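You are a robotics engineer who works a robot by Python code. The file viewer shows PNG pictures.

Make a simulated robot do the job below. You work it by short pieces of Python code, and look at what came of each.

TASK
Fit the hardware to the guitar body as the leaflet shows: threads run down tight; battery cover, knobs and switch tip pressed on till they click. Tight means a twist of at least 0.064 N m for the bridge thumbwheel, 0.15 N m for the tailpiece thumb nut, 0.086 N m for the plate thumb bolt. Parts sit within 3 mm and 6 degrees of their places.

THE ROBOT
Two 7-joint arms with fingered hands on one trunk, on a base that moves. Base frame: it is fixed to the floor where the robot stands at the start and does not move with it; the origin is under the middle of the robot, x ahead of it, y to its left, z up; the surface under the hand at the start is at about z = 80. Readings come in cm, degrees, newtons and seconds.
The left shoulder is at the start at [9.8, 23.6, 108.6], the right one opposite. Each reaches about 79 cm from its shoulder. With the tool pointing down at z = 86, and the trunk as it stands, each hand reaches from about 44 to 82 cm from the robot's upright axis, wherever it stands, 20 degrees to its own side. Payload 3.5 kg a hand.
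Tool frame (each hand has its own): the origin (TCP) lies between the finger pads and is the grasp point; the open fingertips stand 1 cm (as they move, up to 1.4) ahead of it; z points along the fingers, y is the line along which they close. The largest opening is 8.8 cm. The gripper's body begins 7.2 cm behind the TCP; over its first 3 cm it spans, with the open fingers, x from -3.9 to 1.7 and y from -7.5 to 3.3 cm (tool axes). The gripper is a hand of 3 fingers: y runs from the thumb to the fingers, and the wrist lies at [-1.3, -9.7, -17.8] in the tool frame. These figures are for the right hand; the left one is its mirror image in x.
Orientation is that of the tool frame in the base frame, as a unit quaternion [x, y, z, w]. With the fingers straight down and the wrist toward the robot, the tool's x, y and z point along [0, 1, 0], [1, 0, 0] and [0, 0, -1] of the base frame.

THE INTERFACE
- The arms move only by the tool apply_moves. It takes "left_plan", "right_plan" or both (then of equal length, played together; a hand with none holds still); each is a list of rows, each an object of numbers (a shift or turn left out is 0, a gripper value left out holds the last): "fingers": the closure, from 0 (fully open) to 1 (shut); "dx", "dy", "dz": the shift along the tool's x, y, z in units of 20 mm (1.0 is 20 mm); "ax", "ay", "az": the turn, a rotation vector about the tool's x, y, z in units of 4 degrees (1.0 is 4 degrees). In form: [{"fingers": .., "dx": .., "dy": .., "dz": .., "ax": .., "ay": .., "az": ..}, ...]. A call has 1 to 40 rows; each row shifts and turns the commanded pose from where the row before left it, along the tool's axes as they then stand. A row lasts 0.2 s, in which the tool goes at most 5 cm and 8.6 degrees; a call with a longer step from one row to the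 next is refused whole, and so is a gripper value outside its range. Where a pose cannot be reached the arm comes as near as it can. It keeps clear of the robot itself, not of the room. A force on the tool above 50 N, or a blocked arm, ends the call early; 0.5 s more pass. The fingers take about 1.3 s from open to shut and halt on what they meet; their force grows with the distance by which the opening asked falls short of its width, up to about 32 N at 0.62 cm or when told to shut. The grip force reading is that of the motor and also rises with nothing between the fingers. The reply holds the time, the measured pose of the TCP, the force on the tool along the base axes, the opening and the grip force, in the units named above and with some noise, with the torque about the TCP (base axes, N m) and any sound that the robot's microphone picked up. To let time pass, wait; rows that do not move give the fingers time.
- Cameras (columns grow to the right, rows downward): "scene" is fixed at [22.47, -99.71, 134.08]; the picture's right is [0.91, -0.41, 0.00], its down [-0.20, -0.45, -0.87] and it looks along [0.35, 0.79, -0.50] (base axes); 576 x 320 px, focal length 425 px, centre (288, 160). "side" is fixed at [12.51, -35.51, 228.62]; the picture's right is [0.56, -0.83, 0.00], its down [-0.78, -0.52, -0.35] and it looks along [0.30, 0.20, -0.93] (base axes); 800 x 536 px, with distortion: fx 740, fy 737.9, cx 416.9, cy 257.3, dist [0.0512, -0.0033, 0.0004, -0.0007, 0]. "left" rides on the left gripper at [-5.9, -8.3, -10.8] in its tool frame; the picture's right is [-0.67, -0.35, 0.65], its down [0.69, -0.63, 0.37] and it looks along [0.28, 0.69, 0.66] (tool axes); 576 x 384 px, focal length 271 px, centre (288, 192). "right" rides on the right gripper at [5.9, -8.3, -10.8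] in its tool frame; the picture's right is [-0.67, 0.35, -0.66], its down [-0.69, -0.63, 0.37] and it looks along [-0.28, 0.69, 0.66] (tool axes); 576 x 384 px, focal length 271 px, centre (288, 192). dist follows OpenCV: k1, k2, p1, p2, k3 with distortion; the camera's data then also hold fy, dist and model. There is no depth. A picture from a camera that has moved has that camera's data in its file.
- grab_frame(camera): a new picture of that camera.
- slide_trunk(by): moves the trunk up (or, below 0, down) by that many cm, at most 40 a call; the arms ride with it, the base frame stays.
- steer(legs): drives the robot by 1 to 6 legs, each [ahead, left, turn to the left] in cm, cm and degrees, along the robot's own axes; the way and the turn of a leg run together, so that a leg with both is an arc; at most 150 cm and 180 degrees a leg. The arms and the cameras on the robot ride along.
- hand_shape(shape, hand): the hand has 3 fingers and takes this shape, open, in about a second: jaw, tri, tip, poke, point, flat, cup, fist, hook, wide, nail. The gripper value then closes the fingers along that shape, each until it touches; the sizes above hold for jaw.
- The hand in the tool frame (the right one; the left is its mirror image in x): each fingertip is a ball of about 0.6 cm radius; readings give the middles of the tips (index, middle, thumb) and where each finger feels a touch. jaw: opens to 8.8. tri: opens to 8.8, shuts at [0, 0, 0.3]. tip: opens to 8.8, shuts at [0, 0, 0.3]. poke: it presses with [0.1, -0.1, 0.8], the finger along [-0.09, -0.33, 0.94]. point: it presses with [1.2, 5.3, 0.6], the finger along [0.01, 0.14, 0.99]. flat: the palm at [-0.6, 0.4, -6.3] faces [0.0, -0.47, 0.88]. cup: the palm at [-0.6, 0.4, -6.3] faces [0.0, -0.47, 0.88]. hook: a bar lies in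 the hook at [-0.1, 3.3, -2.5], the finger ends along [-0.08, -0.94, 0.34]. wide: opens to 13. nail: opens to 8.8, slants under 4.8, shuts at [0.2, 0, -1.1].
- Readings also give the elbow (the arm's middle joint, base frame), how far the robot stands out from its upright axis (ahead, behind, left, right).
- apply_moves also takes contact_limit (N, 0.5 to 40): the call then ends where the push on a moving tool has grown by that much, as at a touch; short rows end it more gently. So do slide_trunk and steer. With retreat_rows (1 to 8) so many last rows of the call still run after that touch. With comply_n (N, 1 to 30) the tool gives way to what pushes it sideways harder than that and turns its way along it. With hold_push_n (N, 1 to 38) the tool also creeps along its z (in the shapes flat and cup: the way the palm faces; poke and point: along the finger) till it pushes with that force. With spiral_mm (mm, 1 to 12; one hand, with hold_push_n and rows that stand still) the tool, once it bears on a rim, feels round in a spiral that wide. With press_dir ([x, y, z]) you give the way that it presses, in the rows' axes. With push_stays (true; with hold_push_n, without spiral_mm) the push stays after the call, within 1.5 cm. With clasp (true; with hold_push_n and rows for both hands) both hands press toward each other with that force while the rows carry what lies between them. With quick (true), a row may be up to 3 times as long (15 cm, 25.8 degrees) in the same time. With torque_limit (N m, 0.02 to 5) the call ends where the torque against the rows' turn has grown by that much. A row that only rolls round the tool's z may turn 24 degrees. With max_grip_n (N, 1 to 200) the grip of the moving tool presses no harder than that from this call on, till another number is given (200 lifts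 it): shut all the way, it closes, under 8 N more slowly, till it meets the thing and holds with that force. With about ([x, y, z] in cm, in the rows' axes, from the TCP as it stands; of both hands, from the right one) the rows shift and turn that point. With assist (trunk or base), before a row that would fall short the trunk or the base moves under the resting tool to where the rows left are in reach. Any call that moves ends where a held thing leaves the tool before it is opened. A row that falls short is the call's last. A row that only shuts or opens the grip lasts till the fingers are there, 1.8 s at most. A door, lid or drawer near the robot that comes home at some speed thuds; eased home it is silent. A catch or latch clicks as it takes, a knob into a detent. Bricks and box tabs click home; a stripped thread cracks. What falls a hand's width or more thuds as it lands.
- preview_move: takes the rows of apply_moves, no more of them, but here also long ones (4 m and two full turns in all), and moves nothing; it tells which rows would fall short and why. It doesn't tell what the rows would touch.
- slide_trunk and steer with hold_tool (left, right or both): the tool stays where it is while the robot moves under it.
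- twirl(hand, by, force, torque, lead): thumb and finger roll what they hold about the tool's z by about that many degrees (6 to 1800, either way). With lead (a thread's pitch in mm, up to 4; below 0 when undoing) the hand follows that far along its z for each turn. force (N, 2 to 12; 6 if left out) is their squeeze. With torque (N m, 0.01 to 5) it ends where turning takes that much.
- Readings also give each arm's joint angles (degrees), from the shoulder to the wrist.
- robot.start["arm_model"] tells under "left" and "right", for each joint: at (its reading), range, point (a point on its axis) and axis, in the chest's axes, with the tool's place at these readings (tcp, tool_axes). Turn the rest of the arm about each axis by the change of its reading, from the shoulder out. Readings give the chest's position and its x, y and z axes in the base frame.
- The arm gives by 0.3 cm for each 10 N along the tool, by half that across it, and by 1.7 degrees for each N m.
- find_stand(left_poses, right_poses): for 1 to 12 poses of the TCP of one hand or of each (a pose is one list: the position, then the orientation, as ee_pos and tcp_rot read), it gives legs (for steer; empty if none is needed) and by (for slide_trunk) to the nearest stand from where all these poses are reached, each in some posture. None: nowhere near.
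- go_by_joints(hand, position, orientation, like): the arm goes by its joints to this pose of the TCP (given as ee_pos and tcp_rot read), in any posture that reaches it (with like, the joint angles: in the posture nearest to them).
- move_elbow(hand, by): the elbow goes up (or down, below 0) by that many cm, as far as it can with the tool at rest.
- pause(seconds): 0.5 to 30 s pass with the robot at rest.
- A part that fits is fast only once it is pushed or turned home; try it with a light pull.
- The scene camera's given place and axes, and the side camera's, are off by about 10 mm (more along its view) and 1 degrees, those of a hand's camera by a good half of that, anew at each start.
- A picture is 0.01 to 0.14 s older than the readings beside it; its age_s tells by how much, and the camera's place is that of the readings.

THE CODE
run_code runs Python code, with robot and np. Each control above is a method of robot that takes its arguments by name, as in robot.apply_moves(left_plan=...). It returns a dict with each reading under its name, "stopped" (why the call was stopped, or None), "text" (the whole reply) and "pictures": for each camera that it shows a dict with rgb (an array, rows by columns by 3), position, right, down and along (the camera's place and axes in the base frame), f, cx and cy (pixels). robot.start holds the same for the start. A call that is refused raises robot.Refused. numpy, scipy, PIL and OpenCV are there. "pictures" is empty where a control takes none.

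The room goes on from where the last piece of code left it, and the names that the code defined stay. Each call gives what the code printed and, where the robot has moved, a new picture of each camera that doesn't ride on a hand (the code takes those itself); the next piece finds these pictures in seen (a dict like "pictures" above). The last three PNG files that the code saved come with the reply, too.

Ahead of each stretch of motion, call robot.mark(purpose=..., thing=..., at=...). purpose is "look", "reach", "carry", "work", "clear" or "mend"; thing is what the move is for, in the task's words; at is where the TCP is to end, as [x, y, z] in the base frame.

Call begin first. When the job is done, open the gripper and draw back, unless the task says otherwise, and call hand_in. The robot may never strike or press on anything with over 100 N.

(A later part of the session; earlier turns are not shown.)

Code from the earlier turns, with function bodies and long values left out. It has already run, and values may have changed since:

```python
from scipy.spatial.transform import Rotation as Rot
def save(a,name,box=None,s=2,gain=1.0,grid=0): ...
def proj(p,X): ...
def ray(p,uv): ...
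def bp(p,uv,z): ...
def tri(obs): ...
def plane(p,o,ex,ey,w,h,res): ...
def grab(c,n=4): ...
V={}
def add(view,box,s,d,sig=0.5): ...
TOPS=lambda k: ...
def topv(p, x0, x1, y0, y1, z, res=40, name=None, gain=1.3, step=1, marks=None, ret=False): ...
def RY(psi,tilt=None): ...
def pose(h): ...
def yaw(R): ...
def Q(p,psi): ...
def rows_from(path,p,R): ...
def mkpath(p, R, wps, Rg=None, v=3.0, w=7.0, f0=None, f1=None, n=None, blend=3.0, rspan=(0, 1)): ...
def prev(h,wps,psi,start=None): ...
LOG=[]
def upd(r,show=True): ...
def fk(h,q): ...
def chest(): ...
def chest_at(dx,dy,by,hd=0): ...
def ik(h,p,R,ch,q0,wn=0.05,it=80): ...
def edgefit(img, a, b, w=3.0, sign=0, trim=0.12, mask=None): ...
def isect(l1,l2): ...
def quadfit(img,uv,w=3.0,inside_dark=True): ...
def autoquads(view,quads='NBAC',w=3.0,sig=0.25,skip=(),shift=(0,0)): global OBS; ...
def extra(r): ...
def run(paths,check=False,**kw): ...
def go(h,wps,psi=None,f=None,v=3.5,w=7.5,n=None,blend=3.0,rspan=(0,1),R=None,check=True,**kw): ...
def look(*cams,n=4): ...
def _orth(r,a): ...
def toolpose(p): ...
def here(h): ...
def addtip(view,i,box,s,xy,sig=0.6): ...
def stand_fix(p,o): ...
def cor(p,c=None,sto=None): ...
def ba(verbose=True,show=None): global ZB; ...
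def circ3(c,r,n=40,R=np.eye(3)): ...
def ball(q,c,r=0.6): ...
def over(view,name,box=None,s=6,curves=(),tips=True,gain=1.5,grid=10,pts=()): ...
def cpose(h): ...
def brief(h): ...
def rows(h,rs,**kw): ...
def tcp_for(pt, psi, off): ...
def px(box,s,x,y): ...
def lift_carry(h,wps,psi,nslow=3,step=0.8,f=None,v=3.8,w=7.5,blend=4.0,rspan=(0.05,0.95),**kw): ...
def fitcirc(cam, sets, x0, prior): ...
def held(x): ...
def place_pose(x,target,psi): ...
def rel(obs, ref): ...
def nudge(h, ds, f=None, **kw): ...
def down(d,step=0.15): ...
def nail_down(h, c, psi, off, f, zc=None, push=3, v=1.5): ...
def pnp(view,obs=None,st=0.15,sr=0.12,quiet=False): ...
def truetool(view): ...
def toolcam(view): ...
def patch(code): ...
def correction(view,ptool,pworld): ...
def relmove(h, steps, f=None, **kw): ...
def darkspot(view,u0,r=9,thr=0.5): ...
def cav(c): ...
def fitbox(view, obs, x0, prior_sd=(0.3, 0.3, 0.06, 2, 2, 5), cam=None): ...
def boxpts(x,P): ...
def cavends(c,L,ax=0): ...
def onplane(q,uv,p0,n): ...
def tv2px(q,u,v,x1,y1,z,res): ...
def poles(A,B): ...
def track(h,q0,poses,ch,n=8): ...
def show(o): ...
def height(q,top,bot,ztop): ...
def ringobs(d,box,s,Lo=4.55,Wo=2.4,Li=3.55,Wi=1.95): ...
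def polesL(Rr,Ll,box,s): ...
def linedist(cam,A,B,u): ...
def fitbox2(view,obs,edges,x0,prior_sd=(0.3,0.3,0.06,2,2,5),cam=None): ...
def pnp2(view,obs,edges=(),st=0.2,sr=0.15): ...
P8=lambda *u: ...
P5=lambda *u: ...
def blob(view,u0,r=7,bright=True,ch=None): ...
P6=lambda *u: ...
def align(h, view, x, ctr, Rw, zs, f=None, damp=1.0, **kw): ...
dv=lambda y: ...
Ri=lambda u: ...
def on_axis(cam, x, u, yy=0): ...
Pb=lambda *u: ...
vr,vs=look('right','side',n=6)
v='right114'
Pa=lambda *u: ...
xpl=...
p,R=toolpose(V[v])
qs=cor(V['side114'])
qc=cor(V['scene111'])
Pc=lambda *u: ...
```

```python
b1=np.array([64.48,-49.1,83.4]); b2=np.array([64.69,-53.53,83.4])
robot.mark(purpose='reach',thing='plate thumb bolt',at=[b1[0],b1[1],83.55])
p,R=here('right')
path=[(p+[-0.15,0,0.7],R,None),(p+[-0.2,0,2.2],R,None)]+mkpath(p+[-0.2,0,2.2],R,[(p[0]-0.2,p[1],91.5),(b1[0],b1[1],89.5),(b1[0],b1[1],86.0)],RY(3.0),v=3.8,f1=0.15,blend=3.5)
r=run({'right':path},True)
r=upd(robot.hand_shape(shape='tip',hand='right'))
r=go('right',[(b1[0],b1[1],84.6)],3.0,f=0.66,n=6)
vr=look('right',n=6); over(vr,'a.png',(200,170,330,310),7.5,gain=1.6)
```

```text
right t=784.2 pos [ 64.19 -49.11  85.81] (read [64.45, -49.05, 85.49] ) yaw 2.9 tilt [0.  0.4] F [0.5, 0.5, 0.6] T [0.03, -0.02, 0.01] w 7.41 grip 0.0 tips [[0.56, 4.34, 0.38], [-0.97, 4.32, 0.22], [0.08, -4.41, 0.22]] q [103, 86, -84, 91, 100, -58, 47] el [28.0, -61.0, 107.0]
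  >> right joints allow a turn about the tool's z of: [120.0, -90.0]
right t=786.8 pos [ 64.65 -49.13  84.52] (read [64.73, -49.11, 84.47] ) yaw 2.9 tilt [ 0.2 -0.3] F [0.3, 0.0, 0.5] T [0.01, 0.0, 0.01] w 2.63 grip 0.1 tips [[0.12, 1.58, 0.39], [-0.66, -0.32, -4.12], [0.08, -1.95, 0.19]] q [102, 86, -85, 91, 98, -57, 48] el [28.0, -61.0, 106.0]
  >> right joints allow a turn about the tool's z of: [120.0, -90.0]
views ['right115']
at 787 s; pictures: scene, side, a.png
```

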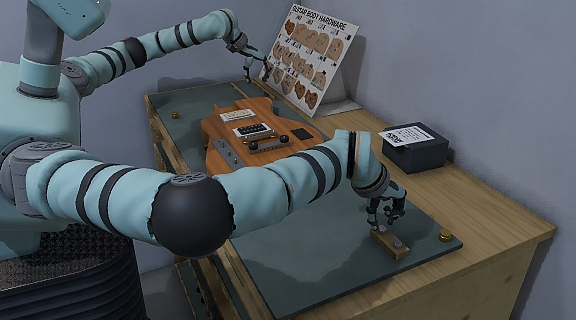

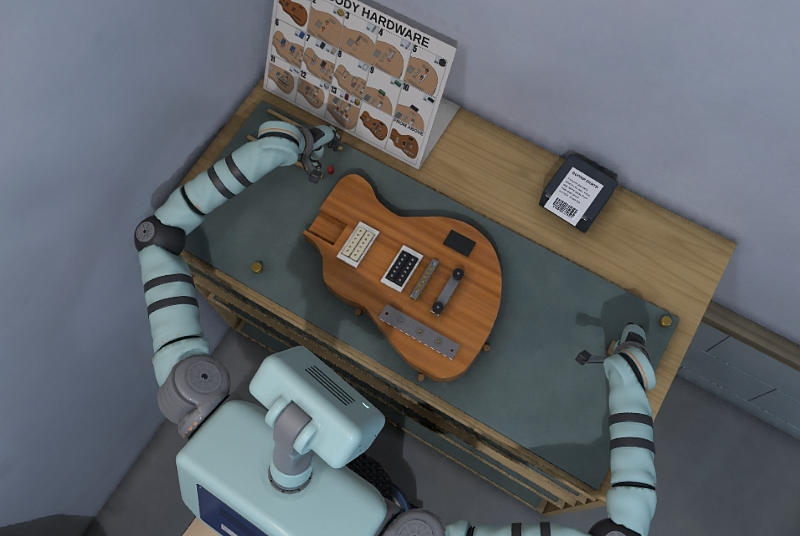

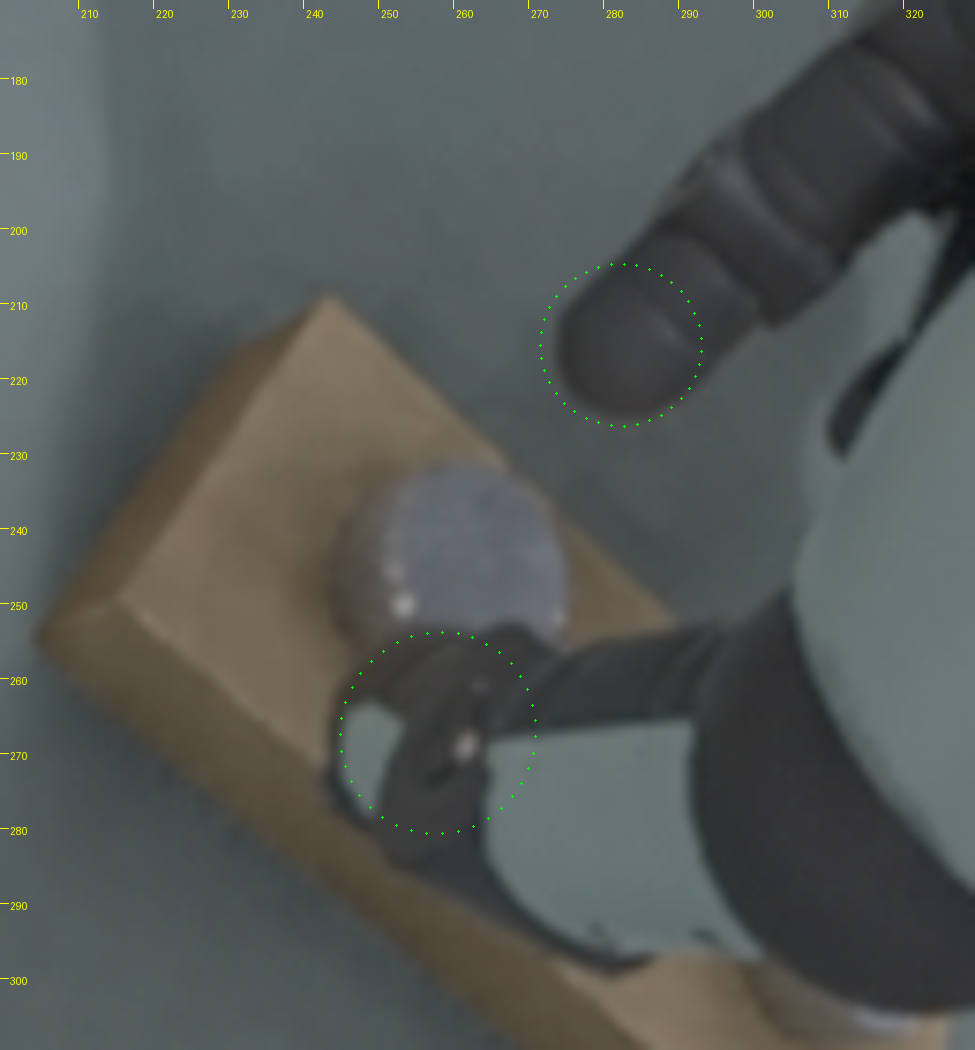

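```python
v='right115'; tc=toolcam(v); Pa=lambda *u:px((200,170),7.5,*u)
top=[Pa(*u) for u in [(470,462),(520,478),(553,520),(567,575),(563,625),(385,545),(398,497),(430,470),(395,595)]]
bot=[Pa(*u) for u in [(331,560),(330,590),(340,630),(345,520)]]
zt=84.5-83.4
xb=fitcirc(tc,[(top,lambda x:x[5],0),(bot,lambda x:x[5],lambda x:x[6])],[0,0,zt,0,0,0.8,0.8],lambda x:np.r_[(x[2]-zt)/0.05,x[3]/0.3,x[4]/0.3,(x[5]-0.8)/0.1,(x[6]-0.8)/0.3])
for z in (1.8,1.9,2.0): print(z,bp(tc,Pa(329,293),z),bp(tc,Pa(118,598),z),bp(tc,Pa(680,622),z))
print(bp(tc,Pa(30,640),3.25))
```

```text
[-0.06 -0.23  1.1  -0.02 -0.02  0.8   0.71] [0.03 0.04 0.05 0.3  0.3  0.01 0.03] rms 0.45
1.8 [1.8  1.16 1.8 ] [ 1.8  -1.81  1.8 ] [-2.16  1.17  1.8 ]
1.9 [1.78 1.24 1.9 ] [ 1.77 -1.75  1.9 ] [-2.22  1.24  1.9 ]
2.0 [1.75 1.31 2.  ] [ 1.75 -1.7   2.  ] [-2.28  1.32  2.  ]
[ 1.75 -1.72  3.25]
at 787 s; pictures: none, as the robot has not moved
```

```python
p,R=here('right'); d=R@np.array([-0.06,-0.17,0])
r=relmove('right',[((d[0],d[1],-0.2),0),((0,0,-0.3),0),((0,0,-0.2),0),((0,0,-0.13),0),((0,0,-0.1),0)],contact_limit=2.5)
r=rows('right',[dict(fingers=1.0),{},{}],max_grip_n=8)
vr=look('right',n=6); over(vr,'a.png',(200,170,330,310),7.5,gain=1.6)
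```

```text
right t=788.1 pos [ 64.57 -49.16  83.7 ] (read [64.5, -49.07, 83.69] ) yaw 3.0 tilt [ 0.2 -0.3] F [0.3, 0.5, 0.0] T [-0.02, -0.01, -0.01] w 3.08 grip 0.0 tips [[0.02, 2.18, 0.31], [-0.69, -0.29, -4.05], [-0.02, -2.19, 0.2]] q [101, 86, -85, 91, 96, -56, 48] el [28.0, -61.0, 106.0]
  >> right joints allow a turn about the tool's z of: [120.0, -90.0]
right t=790.2 pos [ 64.56 -49.15  83.68] (read [64.66, -48.99, 83.77] ) yaw 3.0 tilt [ 0.2 -0.3] F [-0.5, 1.1, 2.4] T [0.01, -0.01, 0.03] w 1.12 grip 3.1 tips [[-0.04, 1.19, 0.3], [-0.67, -0.3, -4.69], [0.01, -1.34, 0.41]] q [101, 86, -85, 91, 96, -56, 48] el [28.0, -61.0, 106.0]
  >> left_mean force: [-0.16, -0.08, 0.01]
  >> right_mean force: [0.36, 0.24, 0.82]
  >> right_touch: [[0.09, 0.94, 0.46], -, [0.08, -0.8, 0.26]]
  >> right joints allow a turn about the tool's z of: [120.0, -90.0]
views ['right116']
at 790 s; pictures: scene, side, a.png
```

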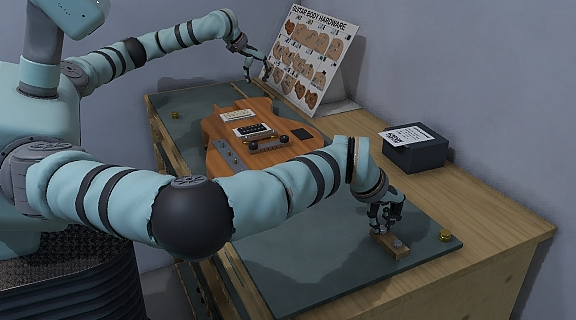

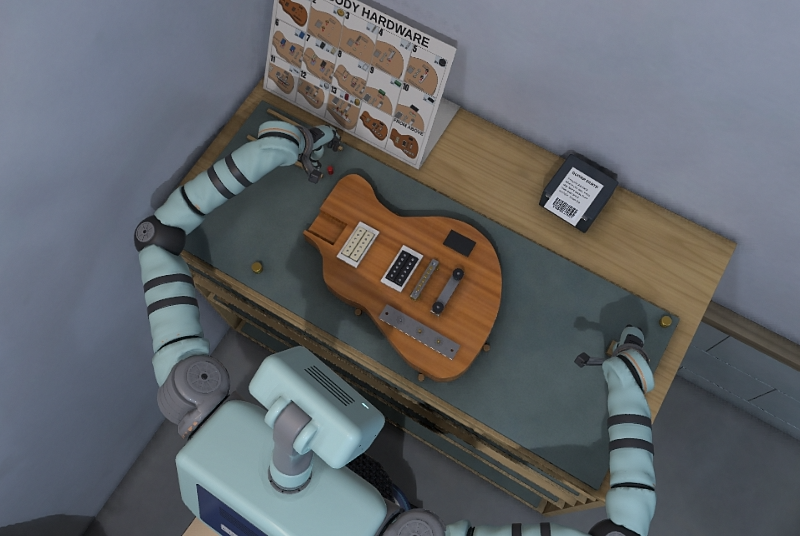

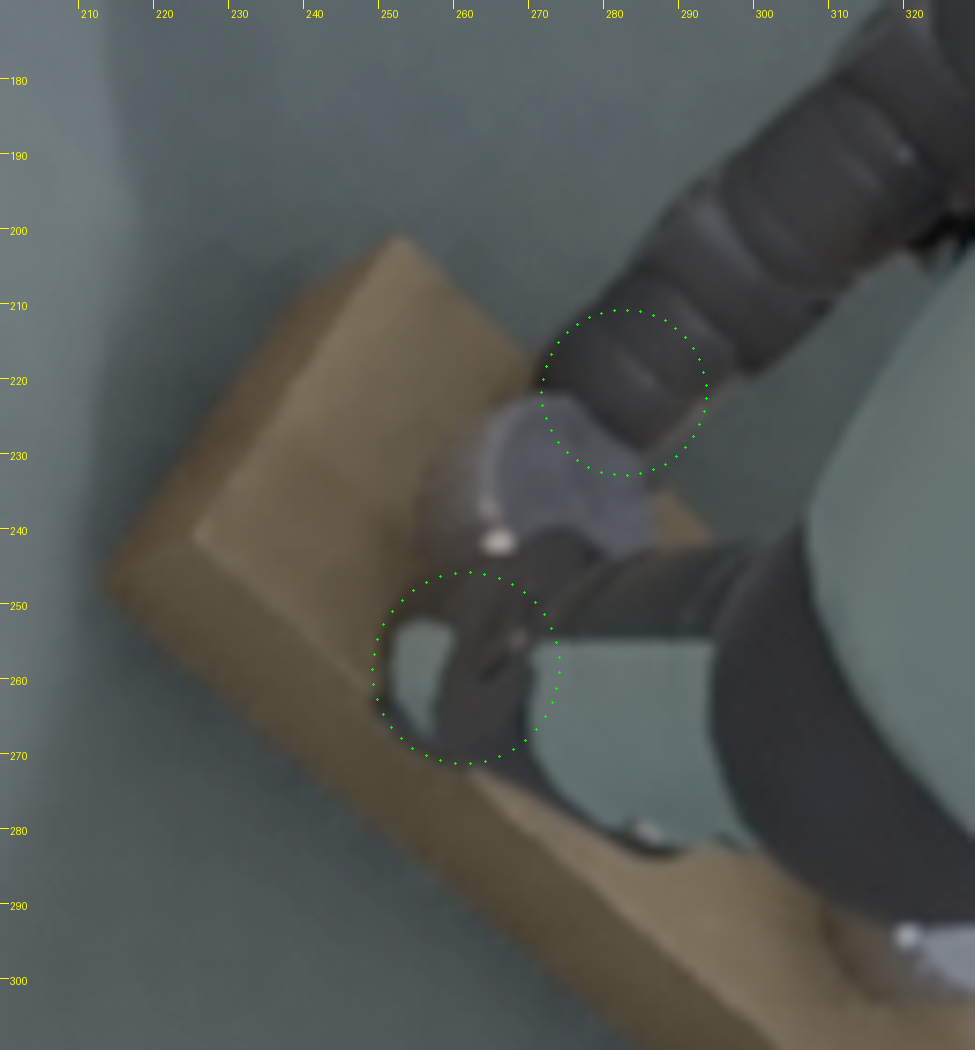

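```python
v='right116'; tc=toolcam(v)
for z in (0.9,1.0,1.1,1.2): print(z,bp(tc,Pa(400,231),z),bp(tc,Pa(192,536),z),bp(tc,Pa(712,538),z),bp(tc,Pa(98,583),z+1.35))
top=[Pa(*u) for u in [(555,392),(520,400),(490,430),(478,470),(483,510),(655,515),(645,470)]]
bot=[Pa(*u) for u in [(417,500),(425,465),(450,435)]]
xb=fitcirc(tc,[(top,0.8,0),(bot,0.8,0.75)],[0,0,0.3,0,0],lambda x:np.r_[(x[2]-0.25)/0.15,x[3]/2,x[4]/2])
r=upd(robot.pause(seconds=0.6)); brief('right'); extra(r)
```

```text
0.9 [1.88 1.32 0.9 ] [ 1.88 -1.64  0.9 ] [-1.58  1.28  0.9 ] [ 1.85 -1.58  2.25]
1.0 [1.85 1.4  1.  ] [ 1.85 -1.58  1.  ] [-1.64  1.36  1.  ] [ 1.83 -1.53  2.35]
1.1 [1.82 1.49 1.1 ] [ 1.83 -1.52  1.1 ] [-1.7   1.44  1.1 ] [ 1.8  -1.48  2.45]
1.2 [1.79 1.57 1.2 ] [ 1.8  -1.47  1.2 ] [-1.76  1.53  1.2 ] [ 1.77 -1.43  2.55]
[-0.1   0.18  0.36  0.6  -0.06] [0.05 0.1  0.12 1.44 1.11] rms 0.39
right t=790.8 pos [ 64.54 -49.17  83.69] (read [64.64, -49.01, 83.78] ) yaw 3.0 tilt [ 0.3 -0.3] F [0.6, 0.4, 1.7] T [0.02, -0.03, 0.03] w 1.12 grip 4.4 tips [[-0.07, 1.2, 0.45], [-0.61, -0.34, -4.56], [0.01, -1.34, 0.41]] q [101, 86, -85, 91, 96, -56, 48] el [28.0, -61.0, 106.0]
  >> left_mean force: [0.15, 0.18, -0.14]
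  >> right_mean force: [0.03, 0.65, 1.19]
  >> right_touch: [[0.14, 0.98, 0.63], -, [0.02, -0.8, 0.24]]
at 791 s; pictures: scene, side
```

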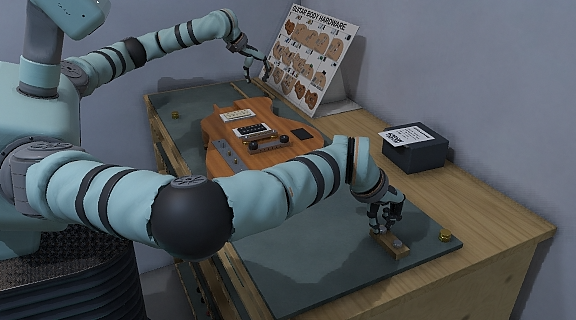

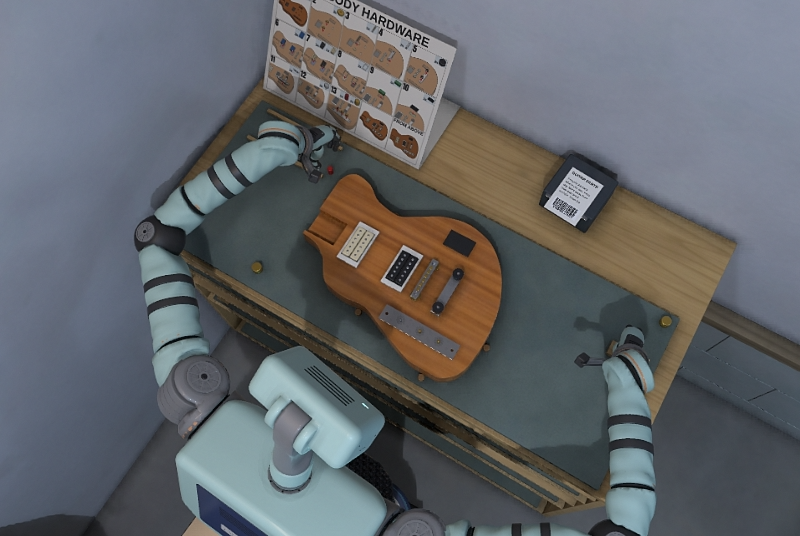

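```python
robot.mark(purpose='carry',thing='plate thumb bolt',at=[44.58,-6.63,87.2])
r=nudge('right',[(0,0,0.3),(0,0,0.5),(0,0,0.6),(0,0,0.8)])
vr=look('right',n=6); over(vr,'a.png',(200,170,330,310),7.5,gain=1.6,tips=False)
```

```text
right t=792.0 pos [ 64.41 -49.17  85.97] (read [64.5, -49.13, 85.9] ) yaw 2.9 tilt [ 0.3 -0.3] F [0.6, 0.9, -1.0] T [0.02, 0.01, 0.01] w 1.2 grip 3.9 tips [[-0.06, 1.2, 0.32], [-0.61, -0.34, -4.56], [0.01, -1.34, 0.41]] q [103, 86, -84, 91, 99, -59, 48] el [28.0, -62.0, 106.0]
  >> right_touch: [[0.04, 0.84, 0.25], -, [-0.04, -0.84, 0.3]]
  >> right joints allow a turn about the tool's z of: [120.0, -90.0]
views ['right117']
at 792 s; pictures: scene, side, a.png
```

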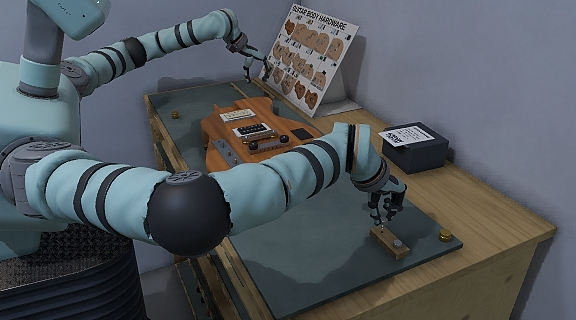

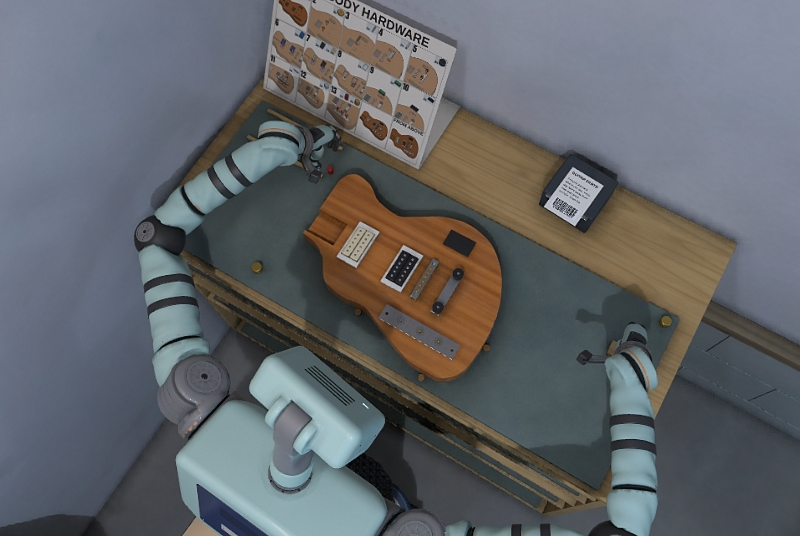

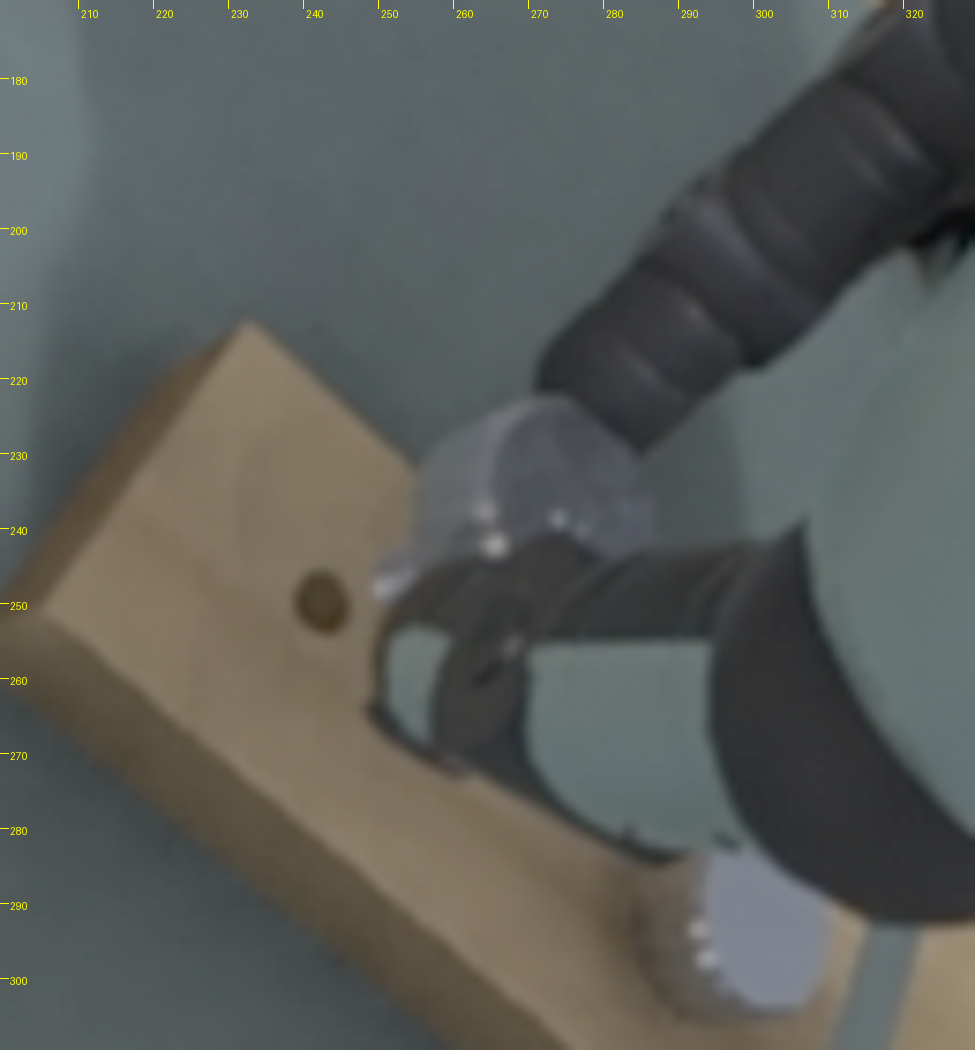

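```python
v='right117'; tc=toolcam(v)
top=[Pa(*u) for u in [(555,393),(520,402),(492,432),(478,472),(483,512),(655,520),(645,470)]]
bot=[Pa(*u) for u in [(412,510),(420,470),(447,435)]]
xb=fitcirc(tc,[(top,0.8,0),(bot,0.8,0.8)],[0,0,0.15,0,0],lambda x:np.r_[(x[2]-0.14)/0.05,x[3]/4,x[4]/4])
for z in (1.7,1.9,2.1,2.3): print(z,bp(tc,Pa(392,585),z))
Rb=Rot.from_rotvec(np.radians([xb[3],xb[4],0])).as_matrix()
vc=look('scene',n=10); save(V[vc],'b.png',(362,200,412,250),18,1.7,10)
q=dict(V[v]); p,R=toolpose(V[v])
cur=[np.array([p+R@(xb[:3]+Rb@c_) for c_ in circ3([0,0,dz],rr)]) for dz,rr in [(0,0.8),(0.8,0.8),(1.9,0.25)]]
over(v,'a.png',(235,210,300,275),15,curves=cur,gain=1.7,tips=False)
```

```text
[-0.02  0.    0.17  1.    0.92] [0.02 0.04 0.05 1.73 1.24] rms 0.61
1.7 [ 0.22 -0.43  1.7 ]
1.9 [ 0.14 -0.3   1.9 ]
2.1 [ 0.06 -0.17  2.1 ]
2.3 [-0.03 -0.05  2.3 ]
views ['scene118']
at 792 s; pictures: b.png, a.png
```

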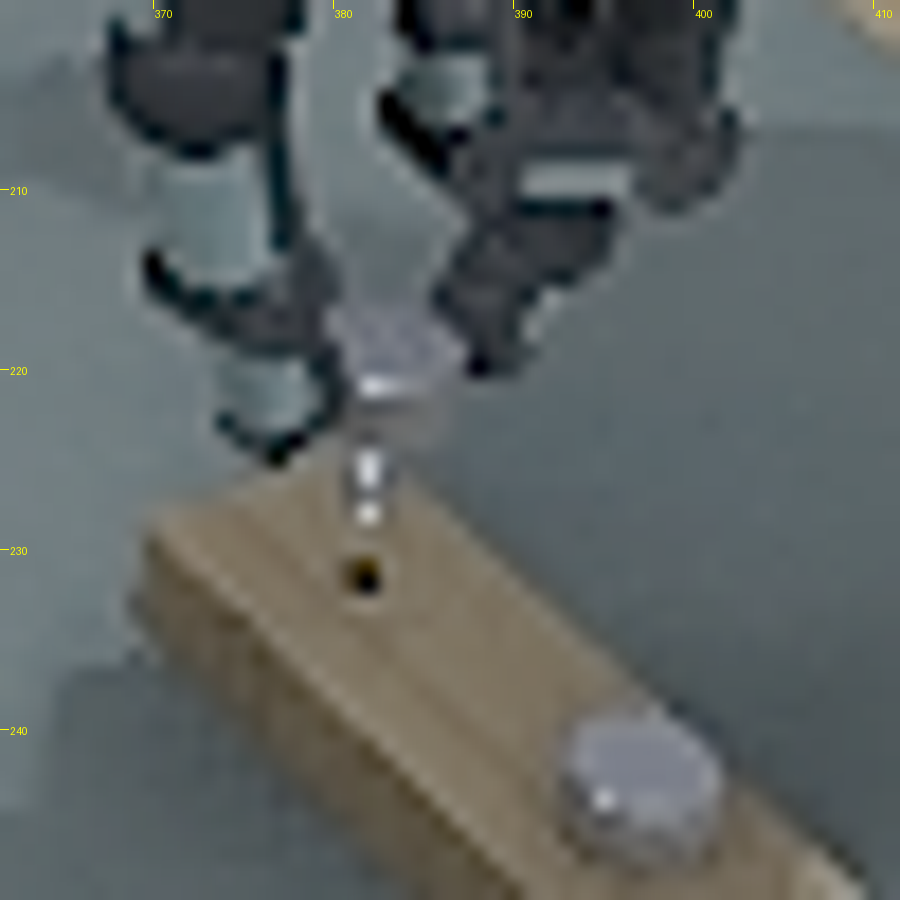

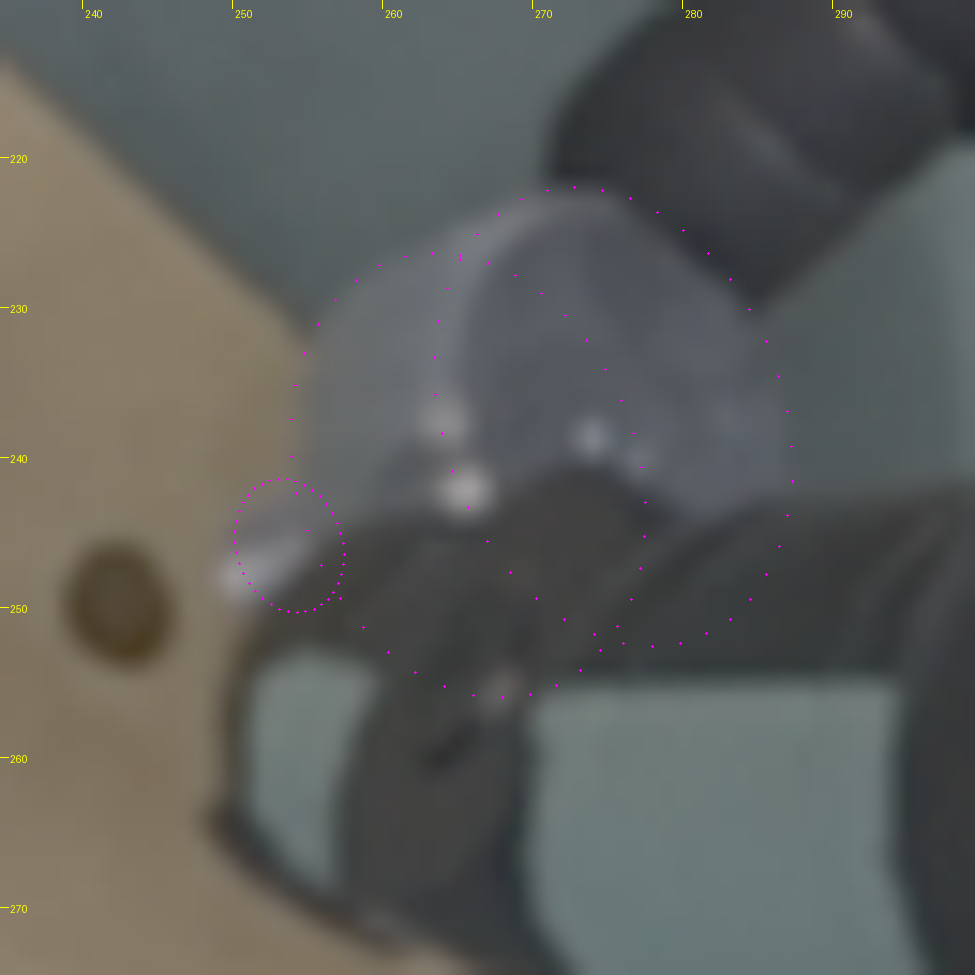

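```python
r=lift_carry('right',[91.5,(44.68,-6.7,91.5),(44.68,-6.7,88.6)],3.0,nslow=1,v=3.5,blend=3)
vr=look('right',n=8); over(vr,'a.png',(215,195,315,295),10,gain=1.5,tips=False); save(V[vr],'b.png',None,2,1.4)
```

```text
right t=797.1 pos [44.77 -6.69 88.8 ] (read [44.9, -6.74, 88.66] ) yaw 2.7 tilt [-0.4  0.3] F [-0.2, 0.0, -0.7] T [0.01, 0.0, -0.01] w 1.16 grip 3.9 tips [[-0.06, 1.2, 0.32], [-0.73, -0.18, -4.71], [0.01, -1.23, 0.36]] q [140, 35, -93, 115, 106, -93, 138] el [38.0, -36.0, 116.0]
  >> right_touch: [[0.03, 0.85, 0.3], -, [0.0, -0.82, 0.35]]
  >> right joints allow a turn about the tool's z of: [60.0, -150.0]
views ['right119']
at 797 s; pictures: scene, side, a.png, b.png
```

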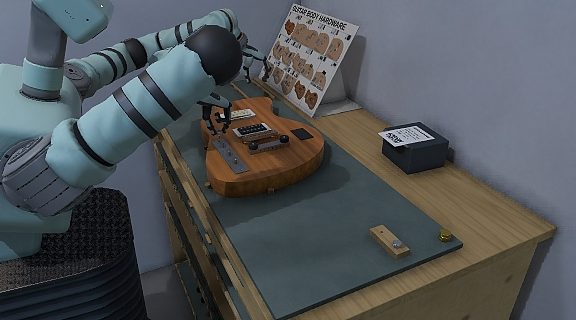

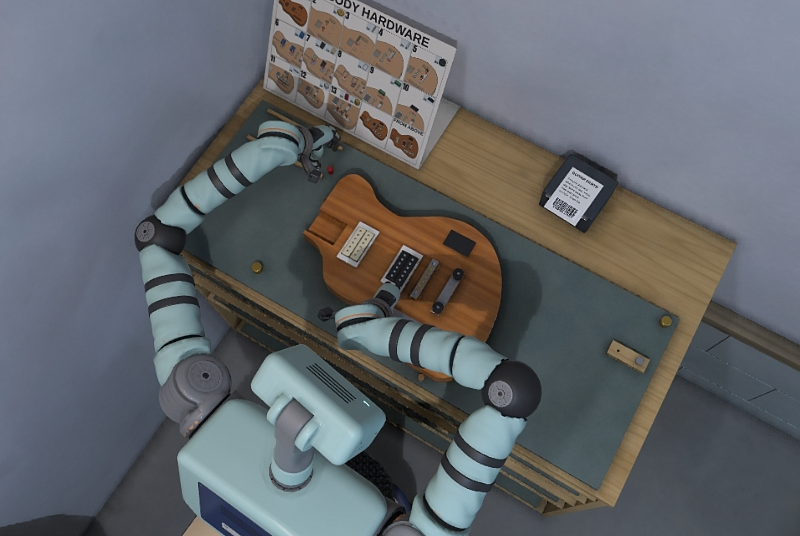

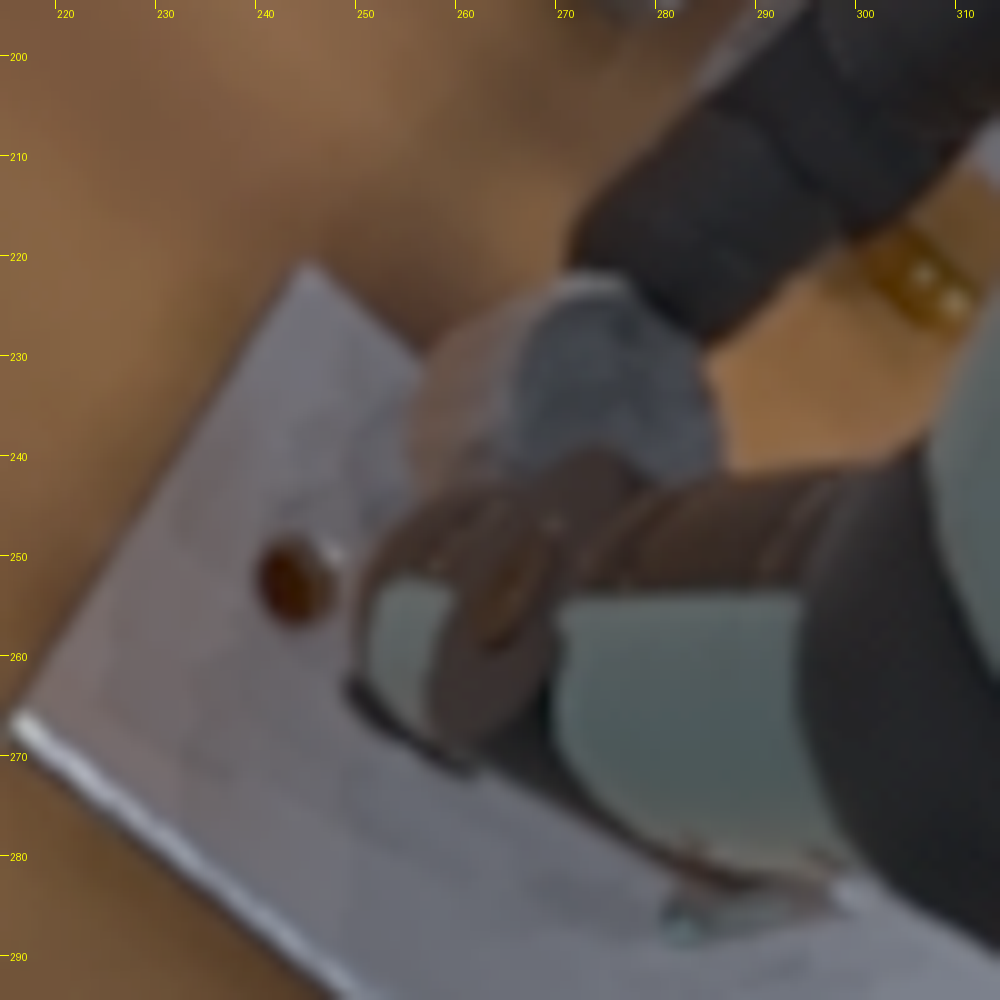

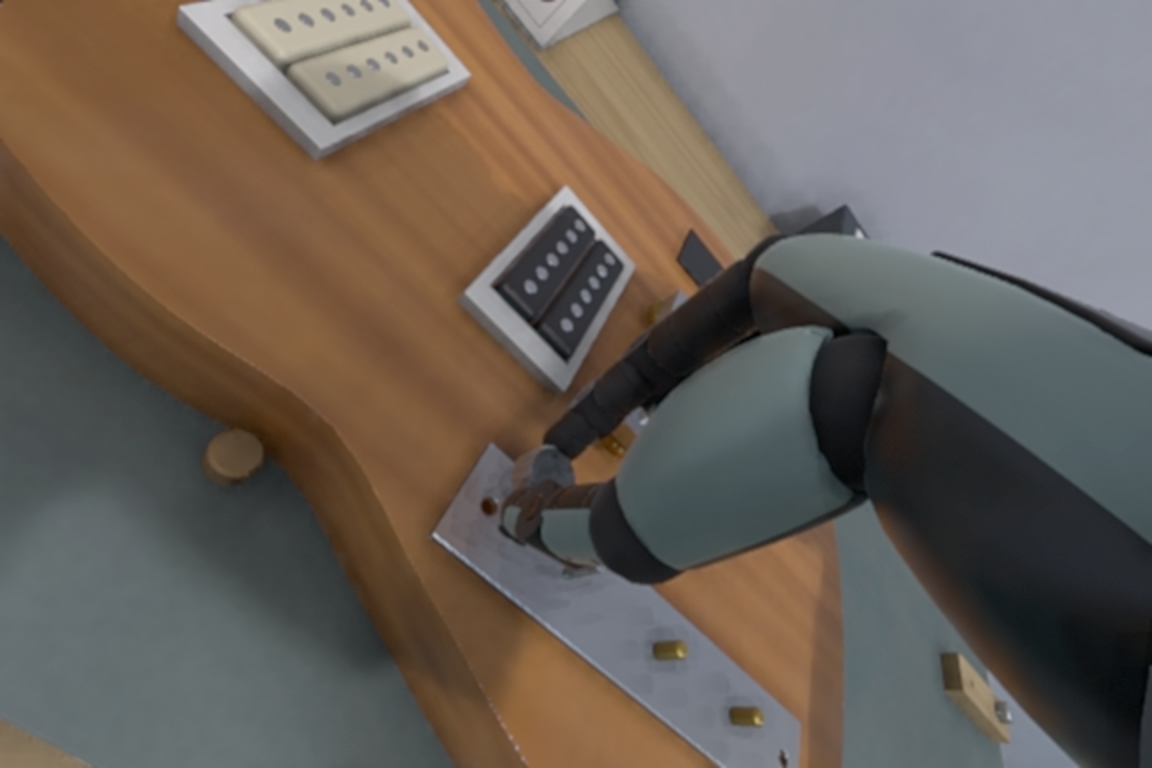

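```python
v='right119'; tc=toolcam(v); Pa=lambda *u:px((215,195),10,*u)
save(V[v],'a.png',(310,300,420,384),9,1.5,10); save(V[v],'b.png',(232,215,292,265),17,1.2,10)
```

```text
at 797 s; pictures: a.png, b.png
```

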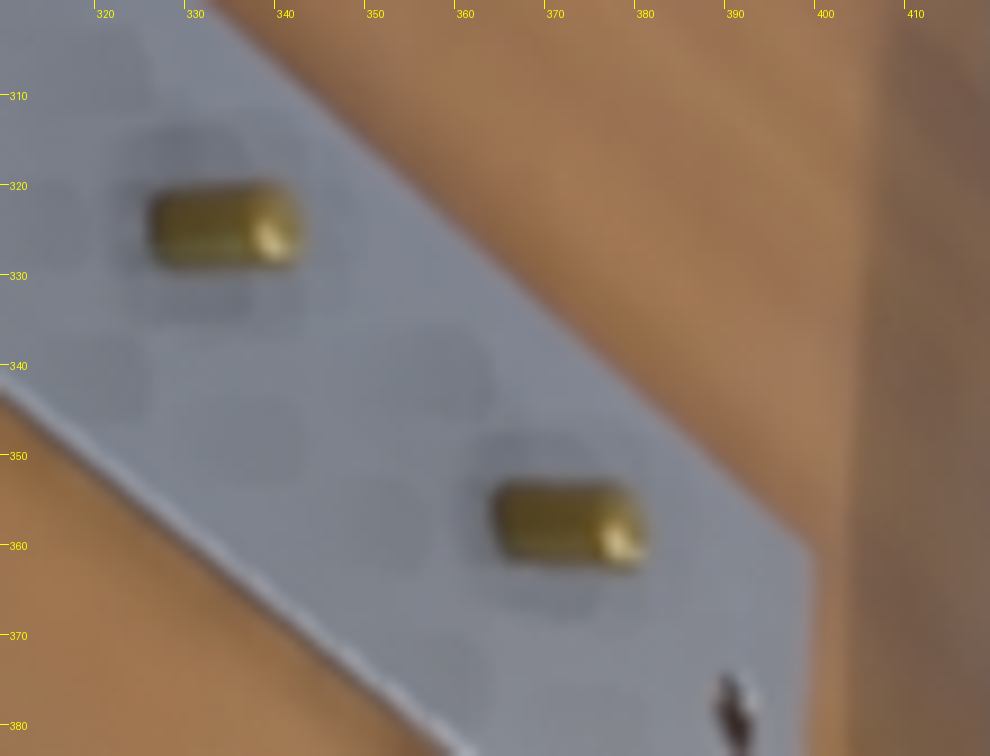

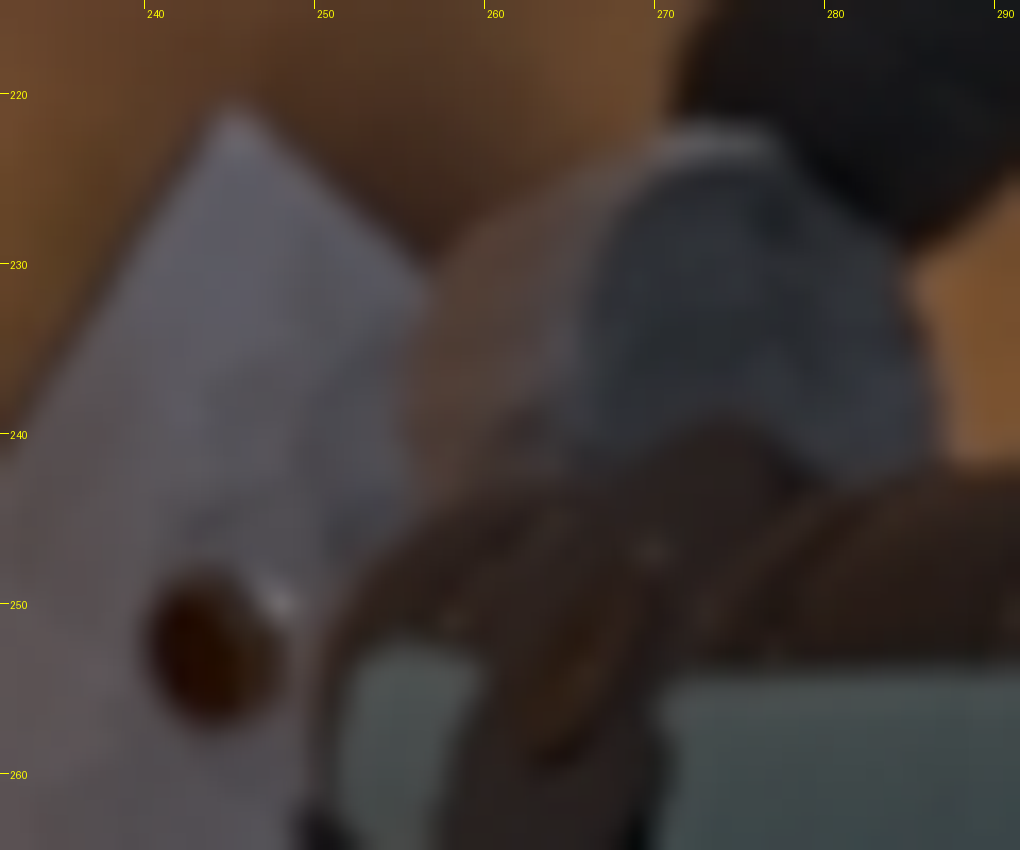

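```python
Pb=lambda *u:px((310,300),9,*u); Pc=lambda *u:px((232,215),17,*u)
xpl=fitbox2(v,[((8.5,1.7,0),Pc(229,95)),((8.5,-1.7,0),Pa(8,718)),((7.5,0,0),Pc(218,645)),((-7.5,0,0),Pb(738,716)),((-8.5,1.7,0),Pb(819,553)),((4.2,0,0),Pa(684,925)),((-0.22,0,0),Pb(175,228))],[((8.5,1.7,0),(-8.5,1.7,0),Pb(213,0)),((8.5,-1.7,0),(-8.5,-1.7,0),Pb(470,752))],[-7.5,0,2.9,0,0,0],(0.5,0.5,0.3,0.5,0.5,3))
hole=boxpts(xpl,[(7.5,0,0)])[0]; print('hole in tool',hole)
for nm,u in [('s1 base',Pb(175,228)),('s1 top',Pb(278,224)),('s2 base',Pb(517,521)),('s2 top',Pb(622,528))]: print(nm,on_axis(tc,xpl,u))
top=[Pc(*u) for u in [(720,120),(660,135),(600,185),(560,270),(550,360),(560,440),(950,430),(935,330)]]
bot=[Pc(*u) for u in [(393,400),(410,320),(460,245)]]
xb=fitcirc(tc,[(top,0.8,0),(bot,0.8,0.8)],[0,0,0.15,0,0],lambda x:np.r_[(x[2]-0.16)/0.03,(x[3]-1)/3,(x[4]-0.5)/3])
Rb=Rot.from_rotvec(np.radians([xb[3],xb[4],0])).as_matrix(); tipb=xb[:3]+Rb[:,2]*2.03; print('tip',tipb)
p,R=toolpose(V[v]); print('base shift',R@(hole-tipb))
```

```text
fit [-7.51 -0.18  2.85 -0.01 -0.16 -0.64] sd [0.04 0.03 0.06 0.44 0.25 0.16] res [ 0.   0.1  0.1  0.2 -0.2  0.1  0.2 -0.3 -0.  -0.1  0.4 -1.   0.1  0.3  0.3  0.5]
hole in tool [-0.01 -0.26  2.87]
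s1 base [-0.18  0.   -0.02]
s1 top [-0.21  0.   -0.95]
s2 base [-4.4   0.   -0.02]
s2 top [-4.44  0.   -0.92]
[-0.04  0.02  0.17  0.45  0.65] [0.02 0.03 0.03 1.55 1.23] rms 0.67
tip [-0.02  0.    2.2 ]
base shift [-0.27  0.01 -0.67]
at 797 s; pictures: none, as the robot has not moved
```

```python
r=relmove('right',[((-0.14,0.0,-0.22),0),((-0.09,0.0,-0.25),0)])
vr=look('right',n=8); save(V[vr],'b.png',(222,205,292,275),14,1.2,10)
```

```text
right t=797.8 pos [44.65 -6.74 88.25] (read [44.52, -6.73, 88.26] ) yaw 2.8 tilt [-0.3  0.3] F [0.5, 0.2, 0.1] T [-0.02, -0.01, -0.03] w 1.16 grip 4.0 tips [[-0.06, 1.2, 0.32], [-0.73, -0.18, -4.71], [0.01, -1.23, 0.36]] q [139, 35, -93, 116, 106, -93, 139] el [38.0, -36.0, 116.0]
  >> right_touch: [[0.04, 0.81, 0.33], -, [0.03, -0.76, 0.26]]
  >> right joints allow a turn about the tool's z of: [60.0, -150.0]
views ['right120']
at 798 s; pictures: scene, side, b.png
```

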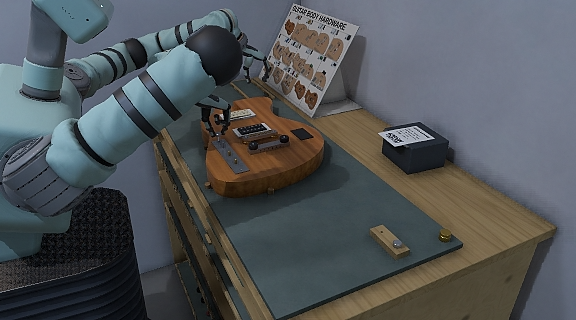

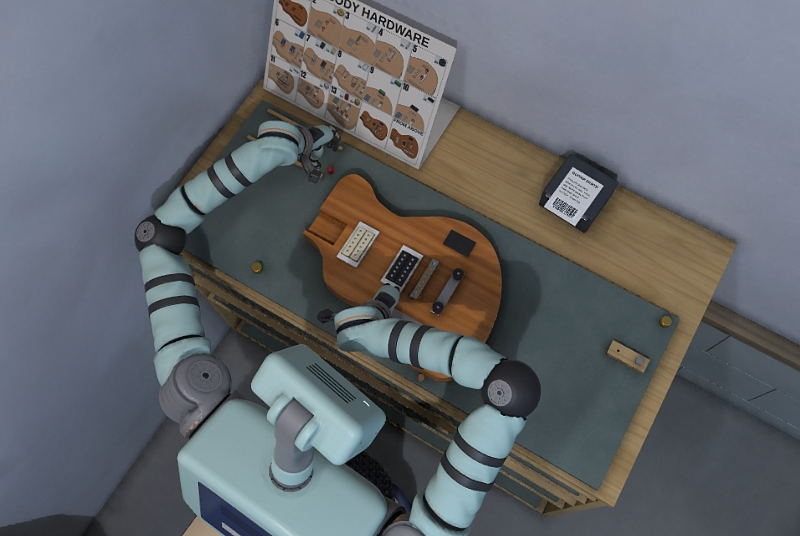

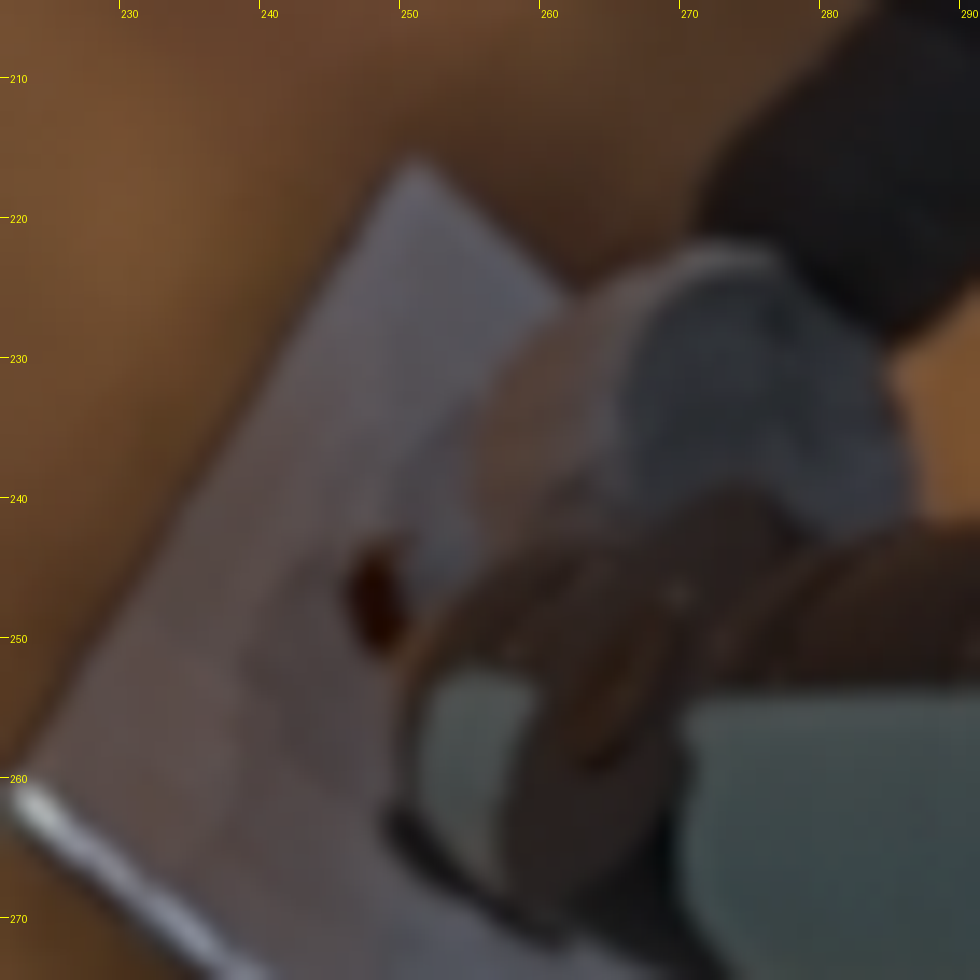

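```python
r=relmove('right',[((0,0,-0.1),0)]*4+[((0,0,-0.13),0)]*7,contact_limit=2.4)
vr=look('right',n=8); save(V[vr],'b.png',(222,195,302,275),12,1.3,10)
```

```text
right t=800.3 pos [44.56 -6.78 86.95] (read [44.69, -6.56, 86.8] ) yaw 2.7 tilt [-0.3  0.2] F [0.6, -0.7, 1.4] T [0.0, -0.02, -0.01] w 1.17 grip 3.4 tips [[-0.06, 1.2, 0.32], [-0.73, -0.18, -4.71], [0.01, -1.23, 0.36]] q [138, 34, -94, 116, 104, -92, 140] el [38.0, -35.0, 115.0]
  >> right_touch: [[-0.04, 0.88, 0.34], -, [-0.03, -0.71, 0.36]]
  >> right joints allow a turn about the tool's z of: [60.0, -160.0]
views ['right121']
at 800 s; pictures: scene, side, b.png
```

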